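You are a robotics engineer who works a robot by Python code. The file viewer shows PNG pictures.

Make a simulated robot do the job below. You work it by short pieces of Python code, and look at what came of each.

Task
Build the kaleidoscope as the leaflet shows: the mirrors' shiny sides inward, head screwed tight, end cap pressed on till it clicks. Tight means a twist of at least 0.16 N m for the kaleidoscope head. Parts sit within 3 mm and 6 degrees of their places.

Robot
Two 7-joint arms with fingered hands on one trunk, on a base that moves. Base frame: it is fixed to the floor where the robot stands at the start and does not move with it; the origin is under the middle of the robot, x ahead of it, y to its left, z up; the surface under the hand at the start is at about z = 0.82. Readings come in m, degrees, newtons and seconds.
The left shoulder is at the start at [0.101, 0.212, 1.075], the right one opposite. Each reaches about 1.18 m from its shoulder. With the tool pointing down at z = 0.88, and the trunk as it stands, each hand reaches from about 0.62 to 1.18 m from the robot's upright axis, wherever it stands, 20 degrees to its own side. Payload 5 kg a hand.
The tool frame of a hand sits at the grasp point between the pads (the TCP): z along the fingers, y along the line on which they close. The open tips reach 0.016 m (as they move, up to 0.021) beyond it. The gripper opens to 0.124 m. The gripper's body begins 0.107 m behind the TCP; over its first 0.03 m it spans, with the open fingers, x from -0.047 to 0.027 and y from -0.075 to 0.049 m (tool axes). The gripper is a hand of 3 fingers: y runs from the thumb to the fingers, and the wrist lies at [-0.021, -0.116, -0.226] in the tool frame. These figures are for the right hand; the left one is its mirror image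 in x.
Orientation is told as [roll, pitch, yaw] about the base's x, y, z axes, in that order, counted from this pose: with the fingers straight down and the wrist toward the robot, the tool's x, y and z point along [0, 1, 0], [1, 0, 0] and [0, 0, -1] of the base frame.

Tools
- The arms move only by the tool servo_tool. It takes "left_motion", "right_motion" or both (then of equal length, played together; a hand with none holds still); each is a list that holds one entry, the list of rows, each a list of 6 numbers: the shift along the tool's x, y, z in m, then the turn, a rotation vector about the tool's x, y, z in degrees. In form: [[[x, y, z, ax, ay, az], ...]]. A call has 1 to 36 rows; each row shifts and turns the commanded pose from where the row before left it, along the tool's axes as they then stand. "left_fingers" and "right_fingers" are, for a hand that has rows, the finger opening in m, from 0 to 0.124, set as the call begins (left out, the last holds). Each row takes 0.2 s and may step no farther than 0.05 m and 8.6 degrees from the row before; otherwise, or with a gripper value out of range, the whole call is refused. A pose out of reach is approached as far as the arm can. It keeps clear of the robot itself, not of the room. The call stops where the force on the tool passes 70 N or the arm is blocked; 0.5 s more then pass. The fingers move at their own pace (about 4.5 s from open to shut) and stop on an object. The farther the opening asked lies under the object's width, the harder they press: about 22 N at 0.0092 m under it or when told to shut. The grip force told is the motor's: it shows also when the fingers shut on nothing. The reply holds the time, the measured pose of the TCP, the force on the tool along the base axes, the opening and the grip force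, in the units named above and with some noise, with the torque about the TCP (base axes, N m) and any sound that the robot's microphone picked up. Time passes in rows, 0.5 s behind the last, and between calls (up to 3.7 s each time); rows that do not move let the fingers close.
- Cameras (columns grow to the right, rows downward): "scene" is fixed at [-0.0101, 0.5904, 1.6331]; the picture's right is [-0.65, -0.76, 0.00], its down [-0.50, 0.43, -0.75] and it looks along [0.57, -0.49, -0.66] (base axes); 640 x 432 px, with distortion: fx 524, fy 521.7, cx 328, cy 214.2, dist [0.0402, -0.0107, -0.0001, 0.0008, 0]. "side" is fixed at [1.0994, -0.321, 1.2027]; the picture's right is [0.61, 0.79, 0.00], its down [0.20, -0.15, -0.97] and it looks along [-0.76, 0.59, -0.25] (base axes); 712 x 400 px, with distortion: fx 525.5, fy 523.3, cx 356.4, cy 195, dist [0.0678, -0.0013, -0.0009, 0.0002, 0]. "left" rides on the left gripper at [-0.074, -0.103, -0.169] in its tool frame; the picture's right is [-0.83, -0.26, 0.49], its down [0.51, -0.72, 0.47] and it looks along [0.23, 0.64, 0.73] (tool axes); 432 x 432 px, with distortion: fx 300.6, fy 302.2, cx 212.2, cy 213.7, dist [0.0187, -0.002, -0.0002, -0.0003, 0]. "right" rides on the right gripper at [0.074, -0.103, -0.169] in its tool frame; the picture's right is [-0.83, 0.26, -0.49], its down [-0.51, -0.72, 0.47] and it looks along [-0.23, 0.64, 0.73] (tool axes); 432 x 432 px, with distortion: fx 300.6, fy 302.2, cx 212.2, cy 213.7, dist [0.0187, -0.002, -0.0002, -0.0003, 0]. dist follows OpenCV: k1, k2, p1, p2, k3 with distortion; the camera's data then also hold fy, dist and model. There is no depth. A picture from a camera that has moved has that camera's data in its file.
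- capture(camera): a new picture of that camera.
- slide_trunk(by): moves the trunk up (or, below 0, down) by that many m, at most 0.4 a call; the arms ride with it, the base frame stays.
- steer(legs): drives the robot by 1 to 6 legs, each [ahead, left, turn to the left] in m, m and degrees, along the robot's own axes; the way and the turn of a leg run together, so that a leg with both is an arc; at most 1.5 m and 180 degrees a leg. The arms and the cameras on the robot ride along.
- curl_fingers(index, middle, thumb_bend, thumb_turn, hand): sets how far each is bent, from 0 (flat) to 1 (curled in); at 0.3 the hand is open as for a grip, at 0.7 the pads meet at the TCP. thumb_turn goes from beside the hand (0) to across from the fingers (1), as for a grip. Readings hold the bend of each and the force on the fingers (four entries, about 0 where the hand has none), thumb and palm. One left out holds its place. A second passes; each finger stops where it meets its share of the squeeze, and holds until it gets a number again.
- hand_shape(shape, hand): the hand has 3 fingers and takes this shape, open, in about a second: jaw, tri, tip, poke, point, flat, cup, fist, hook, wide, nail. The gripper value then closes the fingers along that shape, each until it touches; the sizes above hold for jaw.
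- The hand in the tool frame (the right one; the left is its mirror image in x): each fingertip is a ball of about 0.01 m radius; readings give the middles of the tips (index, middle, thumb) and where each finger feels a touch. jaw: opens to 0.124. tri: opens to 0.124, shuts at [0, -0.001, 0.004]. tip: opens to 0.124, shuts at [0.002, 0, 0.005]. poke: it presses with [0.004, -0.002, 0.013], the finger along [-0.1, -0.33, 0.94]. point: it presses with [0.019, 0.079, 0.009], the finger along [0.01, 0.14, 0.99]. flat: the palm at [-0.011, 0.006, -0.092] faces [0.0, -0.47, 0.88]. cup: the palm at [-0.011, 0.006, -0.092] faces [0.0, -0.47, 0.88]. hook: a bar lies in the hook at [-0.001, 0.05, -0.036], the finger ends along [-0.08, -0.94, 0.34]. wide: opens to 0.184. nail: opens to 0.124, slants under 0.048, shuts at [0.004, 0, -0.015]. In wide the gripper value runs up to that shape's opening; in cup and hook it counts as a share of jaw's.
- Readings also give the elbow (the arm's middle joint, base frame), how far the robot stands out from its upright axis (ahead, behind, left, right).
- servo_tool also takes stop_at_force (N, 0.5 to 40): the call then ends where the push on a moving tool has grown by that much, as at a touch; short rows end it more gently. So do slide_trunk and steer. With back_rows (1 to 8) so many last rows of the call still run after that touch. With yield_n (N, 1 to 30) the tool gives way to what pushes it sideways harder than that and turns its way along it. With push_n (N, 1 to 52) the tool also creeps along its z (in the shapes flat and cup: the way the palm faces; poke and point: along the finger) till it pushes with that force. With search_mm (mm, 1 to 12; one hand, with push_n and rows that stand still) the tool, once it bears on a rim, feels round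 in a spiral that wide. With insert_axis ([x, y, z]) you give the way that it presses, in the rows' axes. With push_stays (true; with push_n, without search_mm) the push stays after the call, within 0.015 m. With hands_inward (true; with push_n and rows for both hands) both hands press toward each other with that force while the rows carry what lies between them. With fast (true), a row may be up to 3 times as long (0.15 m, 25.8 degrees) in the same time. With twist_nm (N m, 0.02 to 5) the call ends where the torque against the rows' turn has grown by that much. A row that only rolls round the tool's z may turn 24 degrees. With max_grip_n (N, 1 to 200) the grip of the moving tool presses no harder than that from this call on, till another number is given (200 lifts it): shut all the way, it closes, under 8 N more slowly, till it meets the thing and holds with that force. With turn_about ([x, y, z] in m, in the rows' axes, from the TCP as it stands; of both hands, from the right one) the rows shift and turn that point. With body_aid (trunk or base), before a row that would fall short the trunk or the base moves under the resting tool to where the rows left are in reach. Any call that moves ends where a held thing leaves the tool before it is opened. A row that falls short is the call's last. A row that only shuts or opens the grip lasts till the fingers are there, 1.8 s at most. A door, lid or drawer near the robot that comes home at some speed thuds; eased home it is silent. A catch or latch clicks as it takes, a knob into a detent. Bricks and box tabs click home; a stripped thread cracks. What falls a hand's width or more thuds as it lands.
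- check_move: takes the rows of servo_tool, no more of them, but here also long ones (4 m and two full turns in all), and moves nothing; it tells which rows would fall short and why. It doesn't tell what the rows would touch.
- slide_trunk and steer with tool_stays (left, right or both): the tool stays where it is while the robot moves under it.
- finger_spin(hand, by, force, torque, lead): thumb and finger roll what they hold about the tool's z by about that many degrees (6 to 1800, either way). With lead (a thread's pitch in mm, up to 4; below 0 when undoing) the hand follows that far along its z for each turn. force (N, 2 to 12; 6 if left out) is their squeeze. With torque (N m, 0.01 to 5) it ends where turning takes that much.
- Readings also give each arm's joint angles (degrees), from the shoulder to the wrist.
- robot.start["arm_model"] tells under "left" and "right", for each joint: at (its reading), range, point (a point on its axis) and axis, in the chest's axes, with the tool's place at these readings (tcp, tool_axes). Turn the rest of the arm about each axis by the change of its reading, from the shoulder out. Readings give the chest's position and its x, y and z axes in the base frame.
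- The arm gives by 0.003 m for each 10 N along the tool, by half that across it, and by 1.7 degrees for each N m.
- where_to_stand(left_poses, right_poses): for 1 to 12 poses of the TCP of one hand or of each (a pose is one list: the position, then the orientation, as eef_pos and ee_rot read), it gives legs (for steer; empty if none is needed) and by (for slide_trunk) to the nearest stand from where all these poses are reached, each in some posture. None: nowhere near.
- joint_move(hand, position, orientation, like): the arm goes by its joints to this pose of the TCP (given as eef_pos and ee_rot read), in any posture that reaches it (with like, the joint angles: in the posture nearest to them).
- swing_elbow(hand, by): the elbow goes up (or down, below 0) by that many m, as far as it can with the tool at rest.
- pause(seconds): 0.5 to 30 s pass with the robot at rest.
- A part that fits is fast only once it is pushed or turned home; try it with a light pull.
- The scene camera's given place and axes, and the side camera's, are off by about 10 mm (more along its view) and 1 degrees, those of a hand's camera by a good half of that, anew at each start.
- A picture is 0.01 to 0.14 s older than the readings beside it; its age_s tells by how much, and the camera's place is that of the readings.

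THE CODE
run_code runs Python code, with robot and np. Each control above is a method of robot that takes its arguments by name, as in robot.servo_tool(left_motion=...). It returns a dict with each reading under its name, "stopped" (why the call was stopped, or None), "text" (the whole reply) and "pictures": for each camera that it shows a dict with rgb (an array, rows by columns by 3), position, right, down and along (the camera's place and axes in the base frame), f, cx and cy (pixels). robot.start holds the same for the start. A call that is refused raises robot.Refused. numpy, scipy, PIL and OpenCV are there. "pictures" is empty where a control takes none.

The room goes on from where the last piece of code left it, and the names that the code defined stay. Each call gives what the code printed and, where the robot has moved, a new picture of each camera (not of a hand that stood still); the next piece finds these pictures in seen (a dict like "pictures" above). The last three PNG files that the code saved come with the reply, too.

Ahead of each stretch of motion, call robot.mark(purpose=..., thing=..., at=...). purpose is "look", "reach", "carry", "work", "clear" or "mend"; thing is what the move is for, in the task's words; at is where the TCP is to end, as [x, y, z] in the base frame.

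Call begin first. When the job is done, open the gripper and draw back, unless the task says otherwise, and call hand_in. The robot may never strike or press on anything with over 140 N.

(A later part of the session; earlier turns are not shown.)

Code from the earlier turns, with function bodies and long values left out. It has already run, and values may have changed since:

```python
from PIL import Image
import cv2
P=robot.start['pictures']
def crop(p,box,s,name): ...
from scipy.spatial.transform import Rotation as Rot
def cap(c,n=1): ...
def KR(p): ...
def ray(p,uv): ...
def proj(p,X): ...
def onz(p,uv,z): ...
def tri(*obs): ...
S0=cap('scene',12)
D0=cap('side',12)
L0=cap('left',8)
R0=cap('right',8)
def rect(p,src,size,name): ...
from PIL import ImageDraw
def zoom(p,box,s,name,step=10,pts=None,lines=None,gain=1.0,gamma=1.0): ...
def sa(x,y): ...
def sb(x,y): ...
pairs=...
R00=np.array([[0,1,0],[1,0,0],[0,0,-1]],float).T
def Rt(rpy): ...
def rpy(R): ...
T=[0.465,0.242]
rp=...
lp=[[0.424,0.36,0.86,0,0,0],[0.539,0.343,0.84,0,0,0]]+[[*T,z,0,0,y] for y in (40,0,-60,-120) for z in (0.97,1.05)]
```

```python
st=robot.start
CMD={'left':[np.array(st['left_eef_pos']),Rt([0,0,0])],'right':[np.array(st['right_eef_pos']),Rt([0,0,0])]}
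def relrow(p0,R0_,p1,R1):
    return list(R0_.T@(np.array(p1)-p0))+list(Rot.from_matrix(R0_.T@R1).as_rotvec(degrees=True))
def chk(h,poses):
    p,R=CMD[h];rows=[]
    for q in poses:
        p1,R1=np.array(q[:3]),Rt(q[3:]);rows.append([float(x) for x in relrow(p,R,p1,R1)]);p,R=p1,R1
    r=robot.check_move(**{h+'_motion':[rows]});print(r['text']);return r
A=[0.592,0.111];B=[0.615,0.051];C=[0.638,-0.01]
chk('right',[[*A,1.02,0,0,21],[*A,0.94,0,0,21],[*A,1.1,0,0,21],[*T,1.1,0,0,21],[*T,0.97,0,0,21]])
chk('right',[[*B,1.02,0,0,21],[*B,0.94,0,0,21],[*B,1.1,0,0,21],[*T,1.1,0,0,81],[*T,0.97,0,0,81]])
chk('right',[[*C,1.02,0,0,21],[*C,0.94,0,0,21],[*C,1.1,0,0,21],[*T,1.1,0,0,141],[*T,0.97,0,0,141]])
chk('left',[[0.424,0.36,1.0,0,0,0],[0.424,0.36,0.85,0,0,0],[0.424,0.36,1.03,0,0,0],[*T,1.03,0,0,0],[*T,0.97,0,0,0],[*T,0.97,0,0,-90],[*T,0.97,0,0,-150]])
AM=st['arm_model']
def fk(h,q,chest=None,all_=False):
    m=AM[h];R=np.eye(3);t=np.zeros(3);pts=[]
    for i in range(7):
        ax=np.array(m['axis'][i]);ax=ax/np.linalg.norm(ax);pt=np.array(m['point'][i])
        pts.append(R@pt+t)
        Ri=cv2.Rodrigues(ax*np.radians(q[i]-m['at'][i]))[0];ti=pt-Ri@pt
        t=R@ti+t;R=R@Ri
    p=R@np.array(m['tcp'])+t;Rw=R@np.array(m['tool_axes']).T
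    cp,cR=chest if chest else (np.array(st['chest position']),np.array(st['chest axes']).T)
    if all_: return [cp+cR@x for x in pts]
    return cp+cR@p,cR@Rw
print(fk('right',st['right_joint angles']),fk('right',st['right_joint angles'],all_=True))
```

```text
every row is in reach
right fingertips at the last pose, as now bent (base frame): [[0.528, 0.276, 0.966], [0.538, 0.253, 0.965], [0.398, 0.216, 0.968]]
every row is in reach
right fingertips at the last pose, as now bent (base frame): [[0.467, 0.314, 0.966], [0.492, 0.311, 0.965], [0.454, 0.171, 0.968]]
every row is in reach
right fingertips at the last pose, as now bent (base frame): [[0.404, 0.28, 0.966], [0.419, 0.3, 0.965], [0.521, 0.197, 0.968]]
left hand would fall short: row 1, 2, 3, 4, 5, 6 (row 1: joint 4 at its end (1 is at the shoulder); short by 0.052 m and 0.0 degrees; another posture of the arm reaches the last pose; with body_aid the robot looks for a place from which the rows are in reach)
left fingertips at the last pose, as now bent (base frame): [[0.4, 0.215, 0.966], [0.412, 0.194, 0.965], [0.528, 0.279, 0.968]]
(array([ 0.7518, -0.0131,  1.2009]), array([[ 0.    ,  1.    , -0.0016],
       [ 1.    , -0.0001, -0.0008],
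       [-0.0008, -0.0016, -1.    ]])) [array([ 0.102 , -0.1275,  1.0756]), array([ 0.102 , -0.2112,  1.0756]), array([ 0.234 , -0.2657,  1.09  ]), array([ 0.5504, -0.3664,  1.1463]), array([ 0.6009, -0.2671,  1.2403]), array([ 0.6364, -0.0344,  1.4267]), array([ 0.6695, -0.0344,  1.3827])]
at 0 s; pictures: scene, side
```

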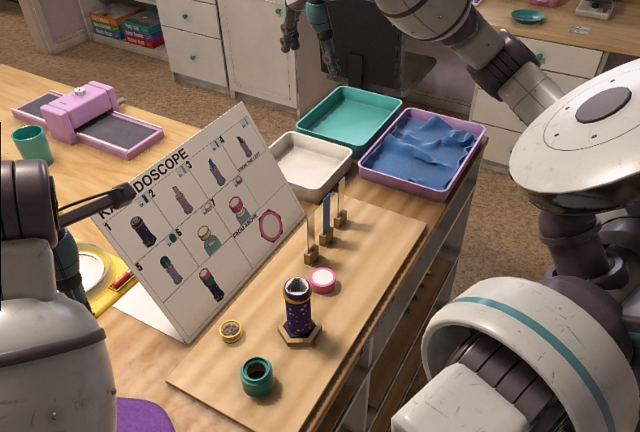

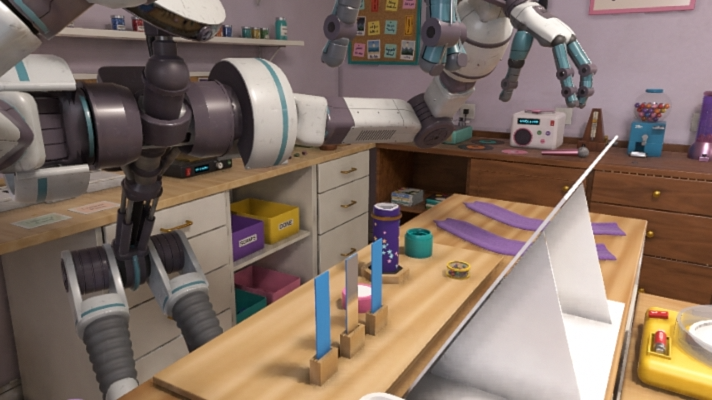

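```python
H=[0.424,0.36];E=[0.539,0.343];K_=[0.525,0.138]
for y in (60,100,140,170):
    print(y);chk('right',[[*H,1.05,0,0,y],[*H,0.84,0,0,y],[*H,1.04,0,0,y],[*T,1.04,0,0,170],[*T,0.97,0,0,170],[*T,0.97,0,0,90],[*T,0.97,0,0,0],[*T,0.97,0,0,-30],[*T,0.97,0,0,-60]])
print('cell');chk('right',[[*E,1.05,0,0,60],[*E,0.83,0,0,60]])
print('cap');chk('right',[[*K_,1.05,0,0,60],[*K_,0.83,0,0,60]])
from scipy.optimize import least_squares
def ik(h,p,R,q0,elz=None):
    rg=np.array(AM[h]['range'])
    def f(q):
        a,b=fk(h,q);e=list((a-p)*1000)+list(Rot.from_matrix(b.T@R).as_rotvec(degrees=True)*3)+list((q-q0)*0.002)
        if elz is not None: e.append((fk(h,q,all_=True)[3][2]-elz)*10)
        return e
    s=least_squares(f,np.clip(q0,rg[:,0]+.1,rg[:,1]-.1),bounds=(rg[:,0],rg[:,1]),max_nfev=100);return s.x,np.abs(s.fun[:6]).max()
q=np.array(st['right_joint angles'])
for ps in [[*A,0.95,21],[*A,1.1,21],[*T,1.1,21],[*T,0.97,21],[*T,0.97,81],[*T,0.97,141],[*T,1.1,141],[*H,0.85,100],[*E,0.83,60],[*K_,0.83,60]]:
    q,e=ik('right',np.array(ps[:3]),Rt([0,0,ps[3]]),q); print(ps,q.round(),round(e,2),fk('right',q,all_=True)[3])
```

```text
60
every row is in reach
right fingertips at the last pose, as now bent (base frame): [[0.508, 0.185, 0.966], [0.487, 0.172, 0.965], [0.429, 0.304, 0.968]]
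100
every row is in reach
right fingertips at the last pose, as now bent (base frame): [[0.508, 0.185, 0.966], [0.487, 0.172, 0.965], [0.429, 0.304, 0.968]]
140
every row is in reach
right fingertips at the last pose, as now bent (base frame): [[0.508, 0.185, 0.966], [0.487, 0.172, 0.965], [0.429, 0.304, 0.968]]
170
every row is in reach
right fingertips at the last pose, as now bent (base frame): [[0.508, 0.185, 0.966], [0.487, 0.172, 0.965], [0.429, 0.304, 0.968]]
cell
every row is in reach
right fingertips at the last pose, as now bent (base frame): [[0.567, 0.409, 0.826], [0.589, 0.397, 0.825], [0.503, 0.281, 0.828]]
cap
every row is in reach
right fingertips at the last pose, as now bent (base frame): [[0.553, 0.204, 0.826], [0.575, 0.192, 0.825], [0.489, 0.076, 0.828]]
[0.592, 0.111, 0.95, 21] [ 113.   20.  -63.  127.   55. -106.   69.] 0.0 [ 0.5536 -0.3458  0.9853]
[0.592, 0.111, 1.1, 21] [ 125.   16.  -54.  119.   67. -113.   67.] 0.0 [ 0.5708 -0.3131  1.0835]
[0.465, 0.242, 1.1, 21] [ 134.   -1.  -61.  118.   72. -115.   88.] 0.0 [ 0.5733 -0.1718  1.1564]
[0.465, 0.242, 0.97, 21] [ 126.    1.  -73.  125.   61. -110.   92.] 0.0 [ 0.5812 -0.1881  1.0793]
[0.465, 0.242, 0.97, 81] [114.   9. -63. 122.  75. -85.  26.] 0.0 [ 0.572  -0.2536  0.9889]
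[0.465, 0.242, 0.97, 141] [109.  -0. -57. 104. 104. -97. -37.] 0.0 [ 0.5633 -0.1811  0.9472]
[0.465, 0.242, 1.1, 141] [ 119.   -4.  -50.   97.  112. -101.  -32.] 0.0 [ 0.5766 -0.1516  1.0385]
[0.424, 0.36, 0.85, 100] [ 99.  -5. -69. 110.  67. -82.   4.] 0.0 [ 0.5292 -0.1376  0.87  ]
[0.539, 0.343, 0.83, 60] [ 97.  -2. -67. 109.  44. -89.  33.] 0.0 [ 0.5236 -0.1609  0.8522]
[0.525, 0.138, 0.83, 60] [ 92.  21. -59. 130.  53. -90.  30.] 0.0 [ 0.4887 -0.3546  0.8305]
at 0 s; pictures: scene, side
```

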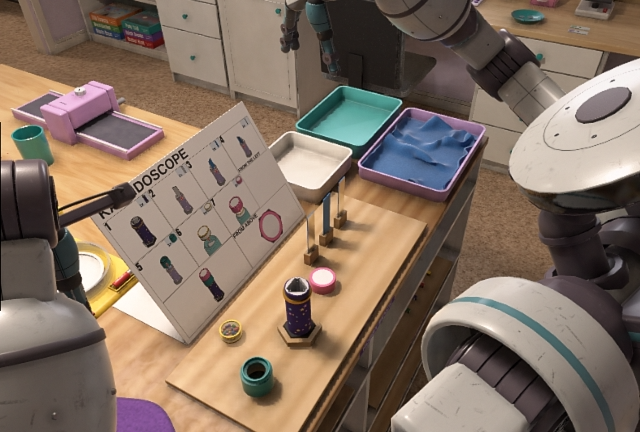

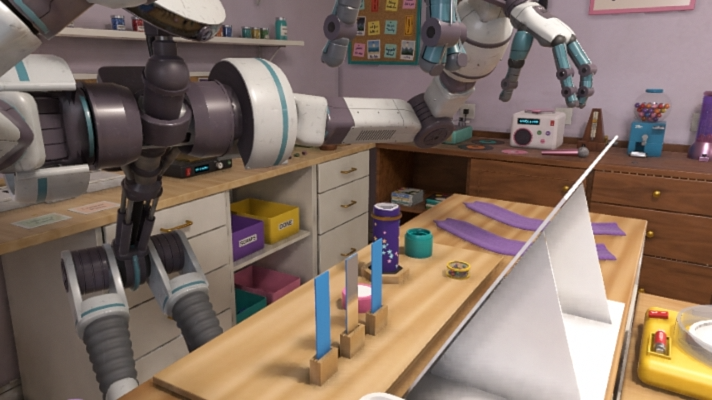

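```python
for i in range(3):
    p=robot.capture(camera='right')['pictures']['right'];print(p['position'],p['along'],p['right'])
LOG=[]
def show(r,h='right',more=()):
    global LAST
    LAST=r;LOG.append({k:v for k,v in r.items() if k!='pictures'})
    print('t',r.get('t'),'stopped:',r['stopped'])
    skip=('stopped','text','t','pictures','stands out','chest axes')
    oh='left' if h=='right' else 'right'
    for k,v in r.items():
        if k in skip or k.startswith(oh): continue
        print('  ',k,v)
robot.mark(purpose='reach',thing='first mirror',at=[0.592,0.111,0.945])
r=robot.slide_trunk(by=0.18,tool_stays='right');print(r['text']);LAST=r
```

```text
[0.6484 0.061  1.3709] [ 0.6404 -0.232  -0.7323] [ 0.2619 -0.8302  0.4921]
[0.6484 0.061  1.3709] [ 0.6404 -0.232  -0.7323] [ 0.2619 -0.8302  0.4921]
[0.6484 0.061  1.3709] [ 0.6404 -0.232  -0.7323] [ 0.2619 -0.8302  0.4921]
t: 3.4
left_eef_pos: [0.5333, 0.5575, 1.3053]
left_ee_rot: [-0.1, 0.0, 0.0]
left_contact_force: [0.8, -0.2, -0.4]
left_ft_torque: [-0.01, 0.0, -0.03]
left_finger_gap: 0.1236
left_grasp_force: 0.0
left_shape: jaw
left_bend: [0.3, 0.3, 0.3, 0.97]
left_finger forces: [0.0, 0.0, 0.0, 0.0, 0.0, 0.1]
left_fingertips: [[-0.0094, 0.0704, 0.0043], [0.0156, 0.0708, 0.0045], [-0.0008, -0.0717, 0.0021]]
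left_joint angles: [41.2, 85.1, 27.2, 111.5, 87.6, -96.5, 19.3]
left_elbow: [0.1093, 0.6887, 1.2361]
right_eef_pos: [0.7517, -0.0138, 1.2007]
right_ee_rot: [0.0, 0.1, 0.0]
right_contact_force: [-0.2, 0.6, 0.1]
right_ft_torque: [0.0, 0.03, 0.01]
right_finger_gap: 0.1237
right_grasp_force: 0.0
right_shape: jaw
right_bend: [0.3, 0.3, 0.3, 0.97]
right_finger forces: [0.0, 0.0, 0.1, 0.1, 0.1, 0.1]
right_fingertips: [[0.0092, 0.0715, 0.0043], [-0.0157, 0.0718, 0.0047], [0.0005, -0.0719, 0.0017]]
right_joint angles: [110.5, 28.0, -60.9, 104.8, 55.1, -103.4, 62.9]
right_elbow: [0.506, -0.4108, 1.2246]
trunk travel left (down, up): [-0.444, 0.12]
robot x, y, heading: [0.0015, -0.0041, 0.3]
stands out: [0.847, 0.26, 0.767, 0.496]
chest position: [0.0499, 0.0001, 1.2602]
chest axes: [[0.8974, 0.0, -0.4412], [0.0, 1.0, -0.0001], [0.4412, 0.0001, 0.8974]]
at 3 s; pictures: scene, left, side
```

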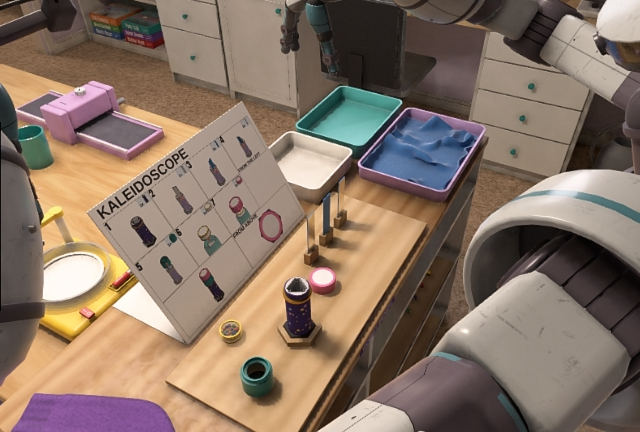

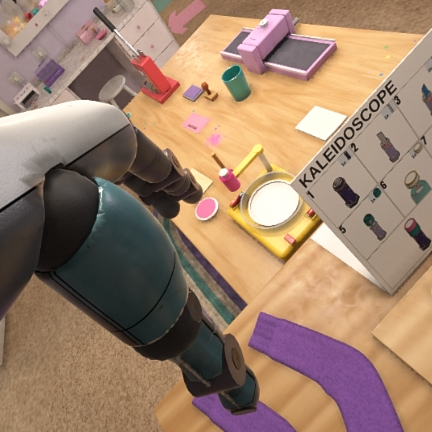

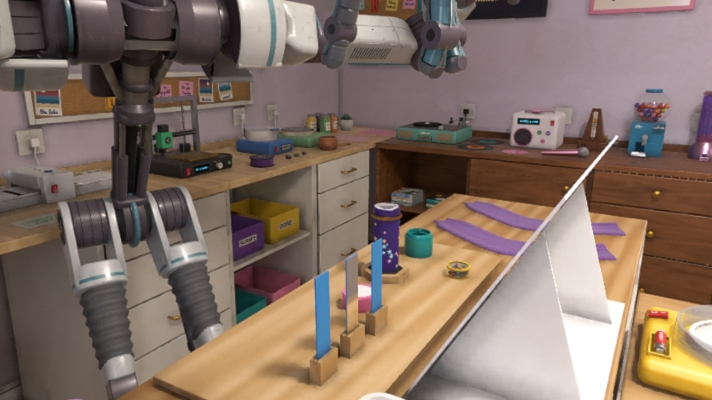

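```python
from scipy.spatial.transform import Slerp
def toR(o): return o if np.ndim(o)==2 else Rt(o if np.ndim(o) else [0,0,o])
def plan(h,wps,v=0.16,w=36,blend=0.035,nmin=2,ease=True,start=None):
    p0,R0_=start if start else CMD[h]
    Ps=[np.array(p0)]+[np.array(a,float) for a,b in wps];Rs=[R0_]+[toR(b) for a,b in wps]
    n=len(wps);L=[np.linalg.norm(Ps[i+1]-Ps[i]) for i in range(n)]
    An=[np.degrees(Rot.from_matrix(Rs[i].T@Rs[i+1]).magnitude()) for i in range(n)]
    dur=[max(L[i]/v,An[i]/w,1e-3) for i in range(n)];tt=np.r_[0,np.cumsum(dur)]
    sl=Slerp(tt,Rot.from_matrix(np.array(Rs)))
    lin=lambda t:np.array([np.interp(t,tt,[p[k] for p in Ps]) for k in range(3)])
    def pos(t):
        for i in range(1,n):
            a=min(blend/max(L[i-1],1e-6),.45)*dur[i-1];b=min(blend/max(L[i],1e-6),.45)*dur[i]
            if tt[i]-a<t<tt[i]+b:
                u=(t-tt[i]+a)/(a+b);return (1-u)**2*lin(tt[i]-a)+2*u*(1-u)*Ps[i]+u*u*lin(tt[i]+b)
        return lin(t)
    N=max(nmin,int(np.ceil(tt[-1]/.2+(2 if ease else 0))))
    wt=np.array([min(1,(i+1)/3,(N-i)/3) for i in range(N)]) if ease else np.ones(N)
    ts=np.minimum(np.cumsum(wt)/wt.sum()*tt[-1],tt[-1]);rows=[];p,R=Ps[0],Rs[0]
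    for t in ts:
        p1,R1=pos(t),sl(t).as_matrix();rows.append([float(x) for x in relrow(p,R,p1,R1)]);p,R=p1,R1
    return rows,[Ps[-1],Rs[-1]]
def go(wps,h='right',fingers=None,hold=0,pre=0,v=0.16,w=36,blend=0.035,nmin=2,ease=True,**kw):
    rows,end=plan(h,wps,v,w,blend,nmin,ease) if wps else ([],CMD[h])
    rows=[[0.]*6]*pre+rows+[[0.]*6]*hold
    a={h+'_motion':[rows]}
    if fingers is not None:a[h+'_fingers']=fingers
    r=robot.servo_tool(**a,**kw);CMD[h]=end
    show(r,h);print('   rows',len(rows),'cmd',end[0],rpy(end[1]),'err mm',(np.array(r[h+'_eef_pos'])-end[0])*1000)
    return r
def sync(h='right'): CMD[h]=[np.array(LAST[h+'_eef_pos']),Rt(LAST[h+'_ee_rot'])]
V={}
def snap(name,cams=('scene','side','right')):
    V[name]={c:cap(c,4) for c in cams};V[name]['r']={k:v for k,v in LAST.items() if k!='pictures'};return V[name]
V['s0']={'scene':S0,'side':D0,'right':R0,'left':L0,'r':{k:v for k,v in st.items() if k!='pictures'}}
snap('s1',('scene','side','right','left'))
CMD['right']=[np.array([0.7516,-0.0138,1.201]),Rt([0,0,0])]
r=go([([0.592,0.111,1.015],21)],fingers=0.05)
snap('hA');zoom(V['hA']['right'],(0,0,432,432),2.5,'a.png',step=20)
```

```text
t 6.0 stopped: None
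   right_eef_pos [0.591, 0.1129, 1.0149]
   right_ee_rot [-0.1, -0.1, 20.8]
   right_contact_force [-1.0, 0.8, -0.6]
   right_ft_torque [0.01, -0.02, 0.04]
   right_finger_gap 0.0496
   right_grasp_force 0.2
   right_shape jaw
   right_bend [0.54, 0.54, 0.54, 1.0]
   right_finger forces [0.1, 0.1, 0.1, 0.0, 0.0, 0.0]
   right_fingertips [[0.0081, 0.0357, 0.0051], [-0.0148, 0.0341, 0.0048], [0.0001, -0.036, 0.003]]
   right_joint angles [96.7, 23.6, -71.8, 124.0, 44.5, -95.9, 67.5]
   right_elbow [0.4994, -0.3715, 1.1109]
   right joints allow a turn about the tool's z of [100.0, -240.0]
   trunk travel left (down, up) [-0.444, 0.12]
   robot x, y, heading [0.0015, -0.0041, 0.3]
   chest position [0.0523, -0.0003, 1.2598]
   rows 11 cmd [0.592 0.111 1.015] [ 0.  0. 21.] err mm [-1.   1.9 -0.1]
at 6 s; pictures: scene, right, side, a.png
```

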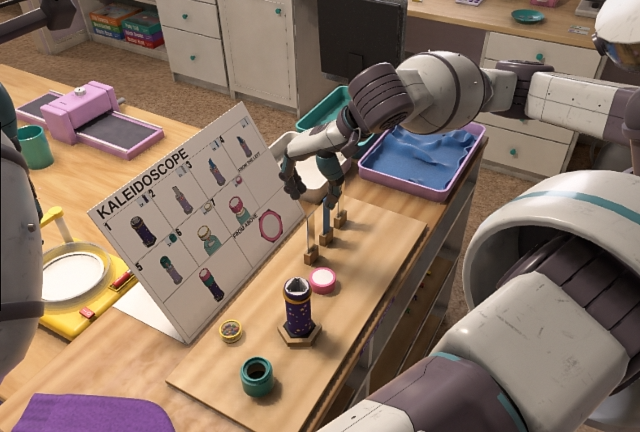

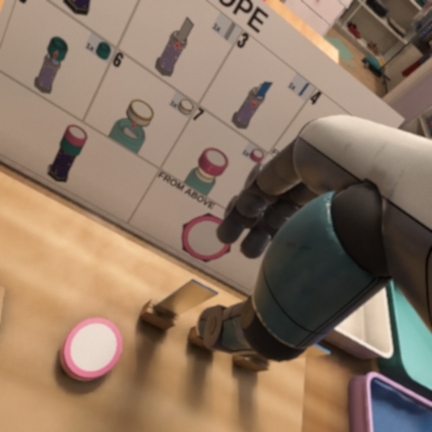

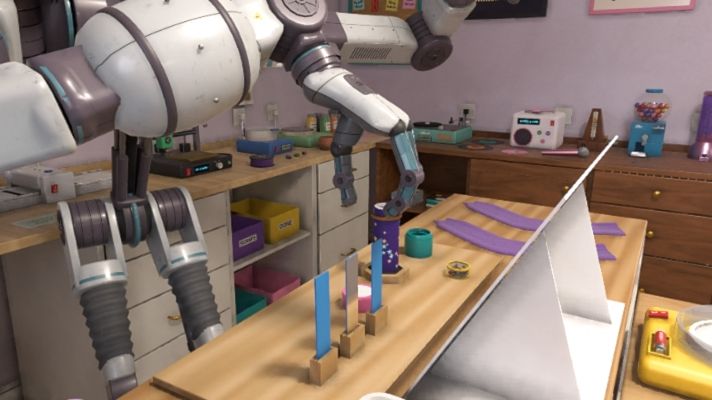

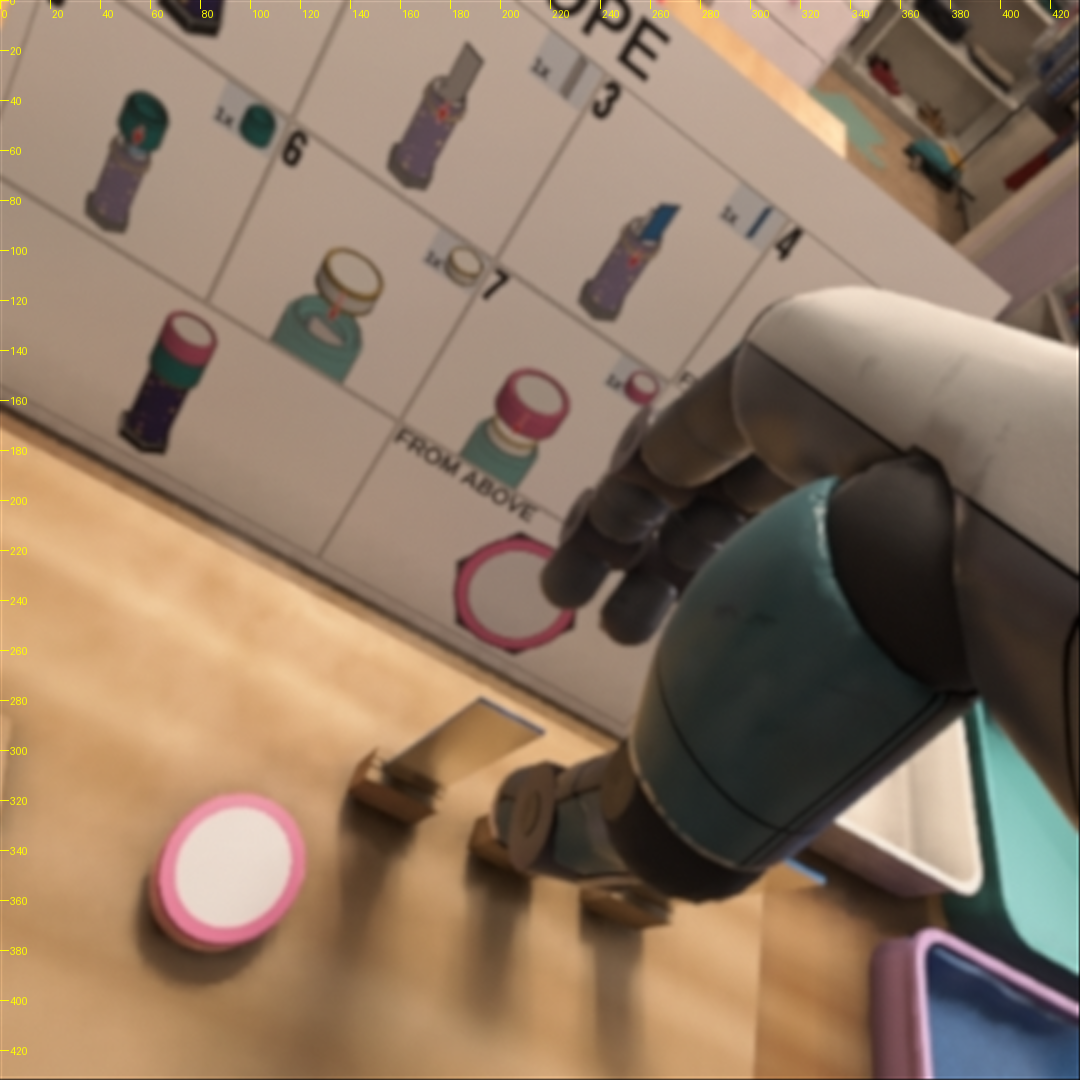

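```python
def pose(r,h='right'): return np.array(r[h+'_eef_pos']),Rt(r[h+'_ee_rot'])
def tips(r,h='right'):
    p,R=pose(r,h);return p+np.array(r[h+'_fingertips'])@R.T
def ball(p,X,rad=0.01):
    d=X-p['position'];d/=np.linalg.norm(d);a=np.cross(d,[0,0,1]);a/=np.linalg.norm(a);b=np.cross(d,a);t=np.linspace(0,2*np.pi,40)
    return proj(p,X+rad*(np.outer(np.cos(t),a)+np.outer(np.sin(t),b)))
v=V['hA'];tp=tips(v['r'])
zoom(v['scene'],(270,150,360,230),12,'a.png',lines=[ball(v['scene'],x) for x in tp])
zoom(v['side'],(325,150,430,250),10,'b.png',lines=[ball(v['side'],x) for x in tp])
zoom(v['right'],(130,200,290,380),6,'c.png',lines=[ball(v['right'],x) for x in tp],gamma=.7)
```

```text
at 6 s; pictures: a.png, b.png, c.png
```

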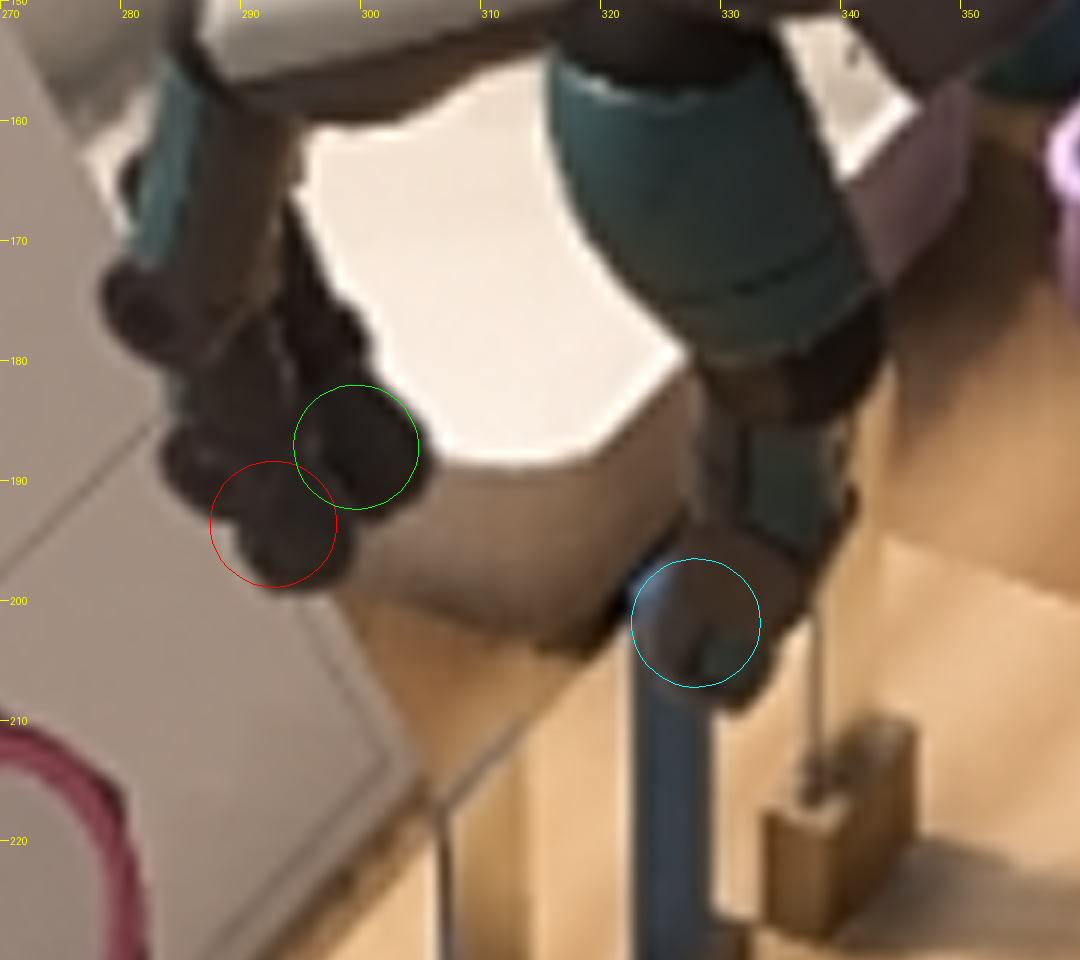

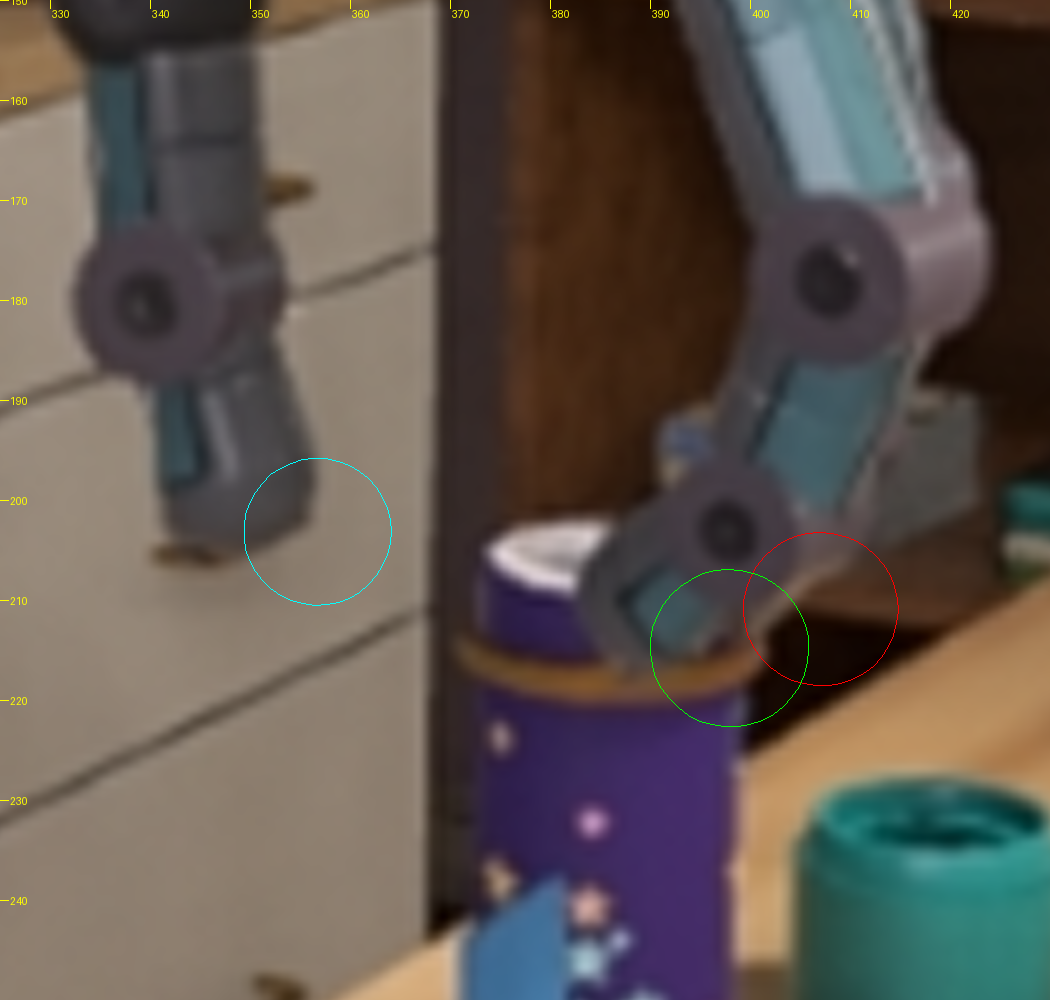

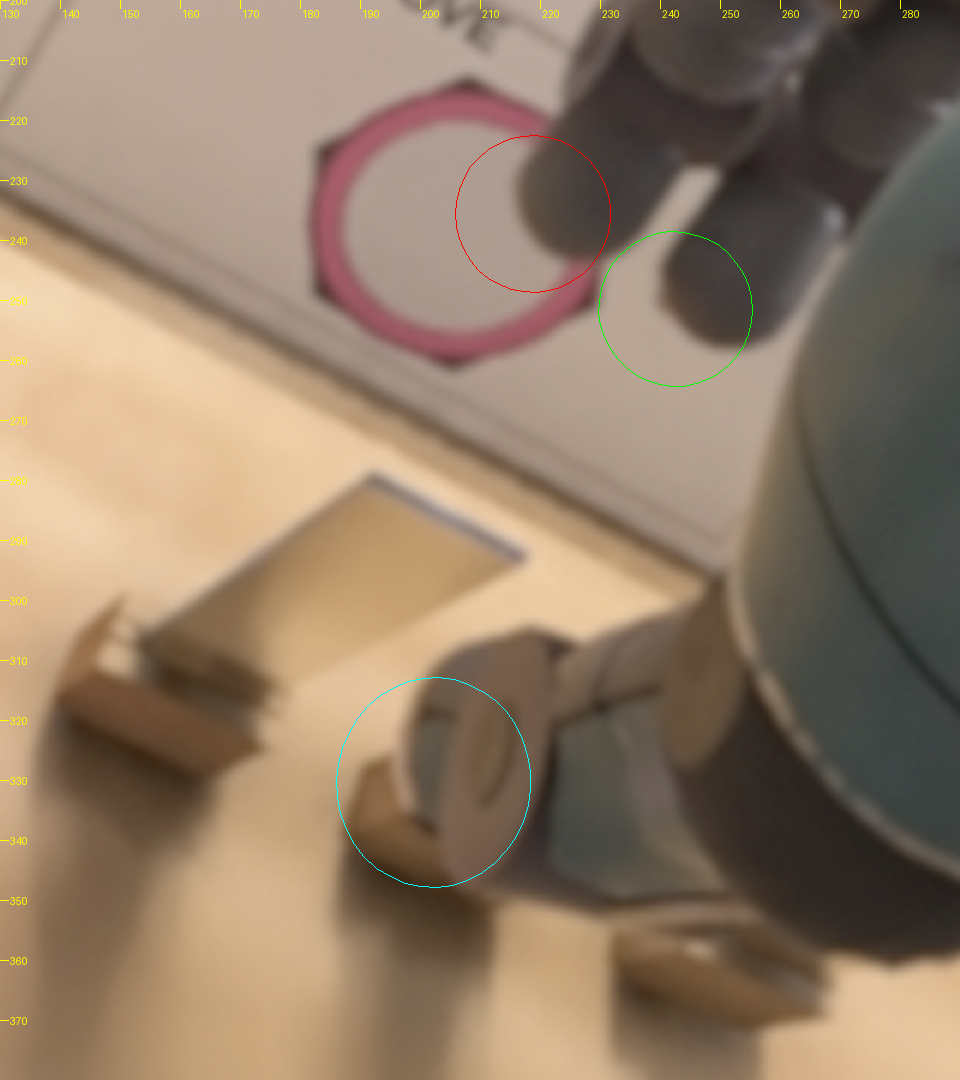

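```python
def und(p,uv):
    K,_=KR(p);return cv2.undistortPoints(np.array(uv,float).reshape(-1,1,2),K,np.array(p['dist']),P=K)[:,0]
def dis(p,uv):
    K,_=KR(p);uv=np.array(uv,float).reshape(-1,2);x=np.c_[(uv[:,0]-K[0,2])/K[0,0],(uv[:,1]-K[1,2])/K[1,1]]
    k1,k2,p1,p2,k3=p['dist'];r2=(x**2).sum(1);f=1+k1*r2+k2*r2*r2
    xd=x[:,0]*f+2*p1*x[:,0]*x[:,1]+p2*(r2+2*x[:,0]**2);yd=x[:,1]*f+p1*(r2+2*x[:,1]**2)+2*p2*x[:,0]*x[:,1]
    return np.c_[xd*K[0,0]+K[0,2],yd*K[1,1]+K[1,2]]
def hp(Hm,x): return cv2.perspectiveTransform(np.array(x,float).reshape(-1,1,2),Hm)[:,0]
LW,LH=700,500
gx,gy=np.meshgrid(np.arange(LW),np.arange(LH));GG=np.c_[gx.ravel(),gy.ravel()]
def lrect(p,Hm):
    m=dis(p,hp(Hm,GG)).reshape(LH,LW,2).astype(np.float32)
    return cv2.remap(p['rgb'],m[...,0],m[...,1],cv2.INTER_CUBIC)
S1=V['s1']['scene']
Hs=cv2.getPerspectiveTransform(np.float32([[0,0],[LW,0],[LW,LH],[0,LH]]),np.float32(und(S1,[(86,211),(242,101),(306,215),(188,344)])))
REF=lrect(S1,Hs)
LC=np.array([[0.7294,0.4657,1.085],[0.8824,0.0706,1.085],[0.745,0.0115,0.806],[0.5993,0.4092,0.806]])
def H0(p):
    K,R=KR(p);x=(LC-p['position'])@R.T@K.T;x=x[:,:2]/x[:,2:]
    return cv2.getPerspectiveTransform(np.float32([[0,0],[LW,0],[LW,LH],[0,LH]]),np.float32(x))
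ims=[REF]+[lrect(V[a][c],H0(V[a][c])) for a,c in [('hA','right'),('s0','right'),('s0','left')]]
Image.fromarray(np.vstack([np.hstack(ims[:2]),np.hstack(ims[2:])])).save('a.png')
```

```text
at 6 s; pictures: a.png
```

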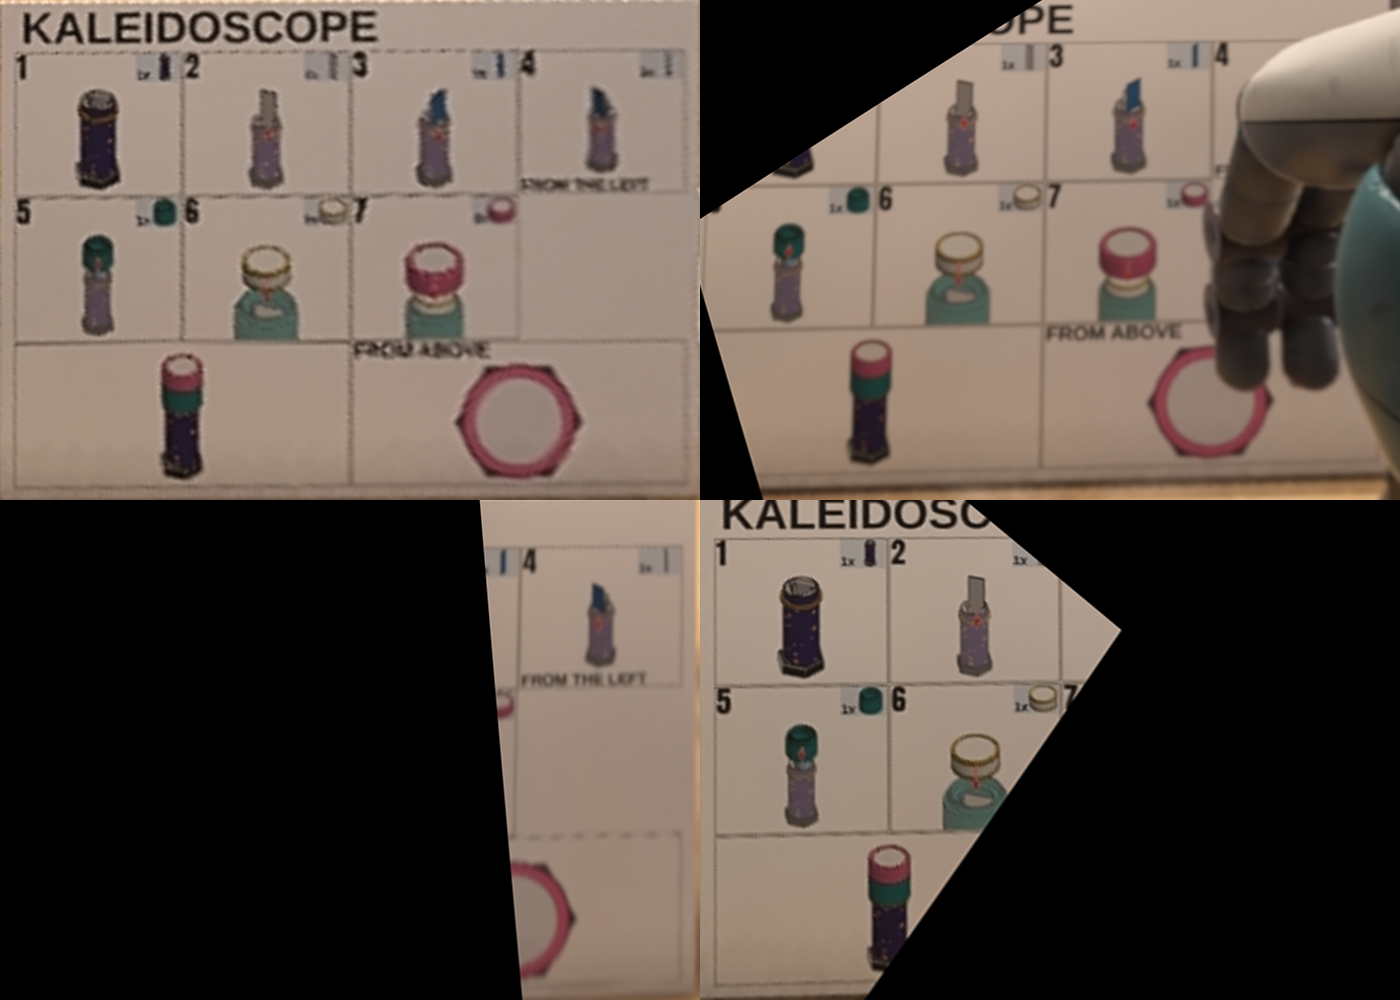

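```python
LF=[(40,30),(110,28),(190,40),(270,28),(350,40),(28,62),(98,105),(98,172),(178,66),(266,110),(266,172),(350,66),(436,108),(435,172),(514,66),(602,104),(603,165),(540,186),(660,66),(28,208),(176,208),(97,252),(98,320),(345,208),(266,266),(266,322),(502,208),(434,264),(434,322),(370,348),(465,352),(182,372),(182,460),(478,422),(562,422),(495,462),(550,462),(548,378),(640,184)]
def prep(a):
    g=np.log(cv2.cvtColor(a,cv2.COLOR_RGB2GRAY).astype(np.float32)+40);return cv2.GaussianBlur(g,(0,0),1.5)
RG=prep(REF)
def lmatch(p,Hm=None,hs=22,thr=0.88):
    Hm=H0(p) if Hm is None else Hm
    for it,sr in enumerate((24,6,4)):
        im=lrect(p,Hm);G=cv2.copyMakeBorder(prep(im),60,60,60,60,cv2.BORDER_REPLICATE);good=[]
        for i,(x,y) in enumerate(LF):
            t=RG[y-hs:y+hs+1,x-hs:x+hs+1];w=G[y+60-hs-sr:y+61+hs+sr,x+60-hs-sr:x+61+hs+sr]
            c=cv2.matchTemplate(w,t,cv2.TM_CCOEFF_NORMED);_,mx,_,(a,b)=cv2.minMaxLoc(c)
            if mx>thr and 0<a<2*sr and 0<b<2*sr:
                da=.5*(c[b,a-1]-c[b,a+1])/(c[b,a-1]-2*c[b,a]+c[b,a+1]);db=.5*(c[b-1,a]-c[b+1,a])/(c[b-1,a]-2*c[b,a]+c[b+1,a])
                good.append((i,x,y,x+a+da-sr,y+b+db-sr))
        g=np.array(good)
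        if len(g)<3: return {}
        if len(g)>=9: M,m=cv2.findHomography(g[:,1:3],g[:,3:5],cv2.RANSAC,2.5)
        else:
            M,m=cv2.estimateAffine2D(g[:,1:3].copy(),g[:,3:5].copy(),ransacReprojThreshold=2.5);M=np.vstack([M,[0,0,1]])
        g=g[m[:,0]>0];out={'L%d'%k[0]:tuple(dis(p,hp(Hm,k[3:5]))[0]) for k in g};Hm=Hm@M
    return out
OBS={}
OBS[('s1','scene')]={'L%d'%i:tuple(dis(S1,hp(Hs,f))[0]) for i,f in enumerate(LF)}
for k in [('hA','right'),('s0','right'),('s0','left'),('s1','left')]:
    OBS[k]=lmatch(V[k[0]][k[1]]);print(k,list(OBS[k]))
zoom(R0,(0,330,160,432),7,'a.png')
def mont(ims,name,cols=None):
    cols=cols or len(ims);w=max(i.width for i in ims);h=max(i.height for i in ims);o=Image.new('RGB',(w*cols,h*int(np.ceil(len(ims)/cols))))
    for k,i in enumerate(ims):o.paste(i,((k%cols)*w,(k//cols)*h))
    o.save(name)
def zc(p,c,hw=15,s=12,**k): return zoom(p,(c[0]-hw,c[1]-hw,c[0]+hw,c[1]+hw),s,None,step=5 if hw<=20 else 10,**k)
RA=V['hA']['right']
mont([zc(RA,(192,280)),zc(RA,(215,292)),zc(RA,(325,350)),zc(RA,(400,120)),zc(S1,(242,102)),zc(R0,(135,180)),zc(S1,(88,211)),zc(L0,(245,98)),zc(D0,(615,140)),zc(S1,(425,224)),zc(D0,(157,379)),zc(S1,(168,382))],'b.png',4)
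```

```text
('hA', 'right') ['L4', 'L9', 'L10', 'L11', 'L12', 'L13', 'L14', 'L20', 'L21', 'L22', 'L23', 'L24', 'L25', 'L27', 'L28', 'L29', 'L30', 'L31', 'L32', 'L33', 'L35', 'L36']
('s0', 'right') ['L14', 'L15', 'L16', 'L17', 'L18', 'L34', 'L36', 'L37', 'L38']
('s0', 'left') ['L0', 'L1', 'L2', 'L5', 'L6', 'L7', 'L8', 'L9', 'L10', 'L19', 'L20', 'L21', 'L22', 'L24', 'L31']
('s1', 'left') ['L0', 'L1', 'L2', 'L3', 'L4', 'L5', 'L6', 'L7', 'L8', 'L9', 'L10', 'L11', 'L19', 'L20', 'L21', 'L22', 'L23', 'L24', 'L25', 'L31', 'L32']
at 6 s; pictures: a.png, b.png
```

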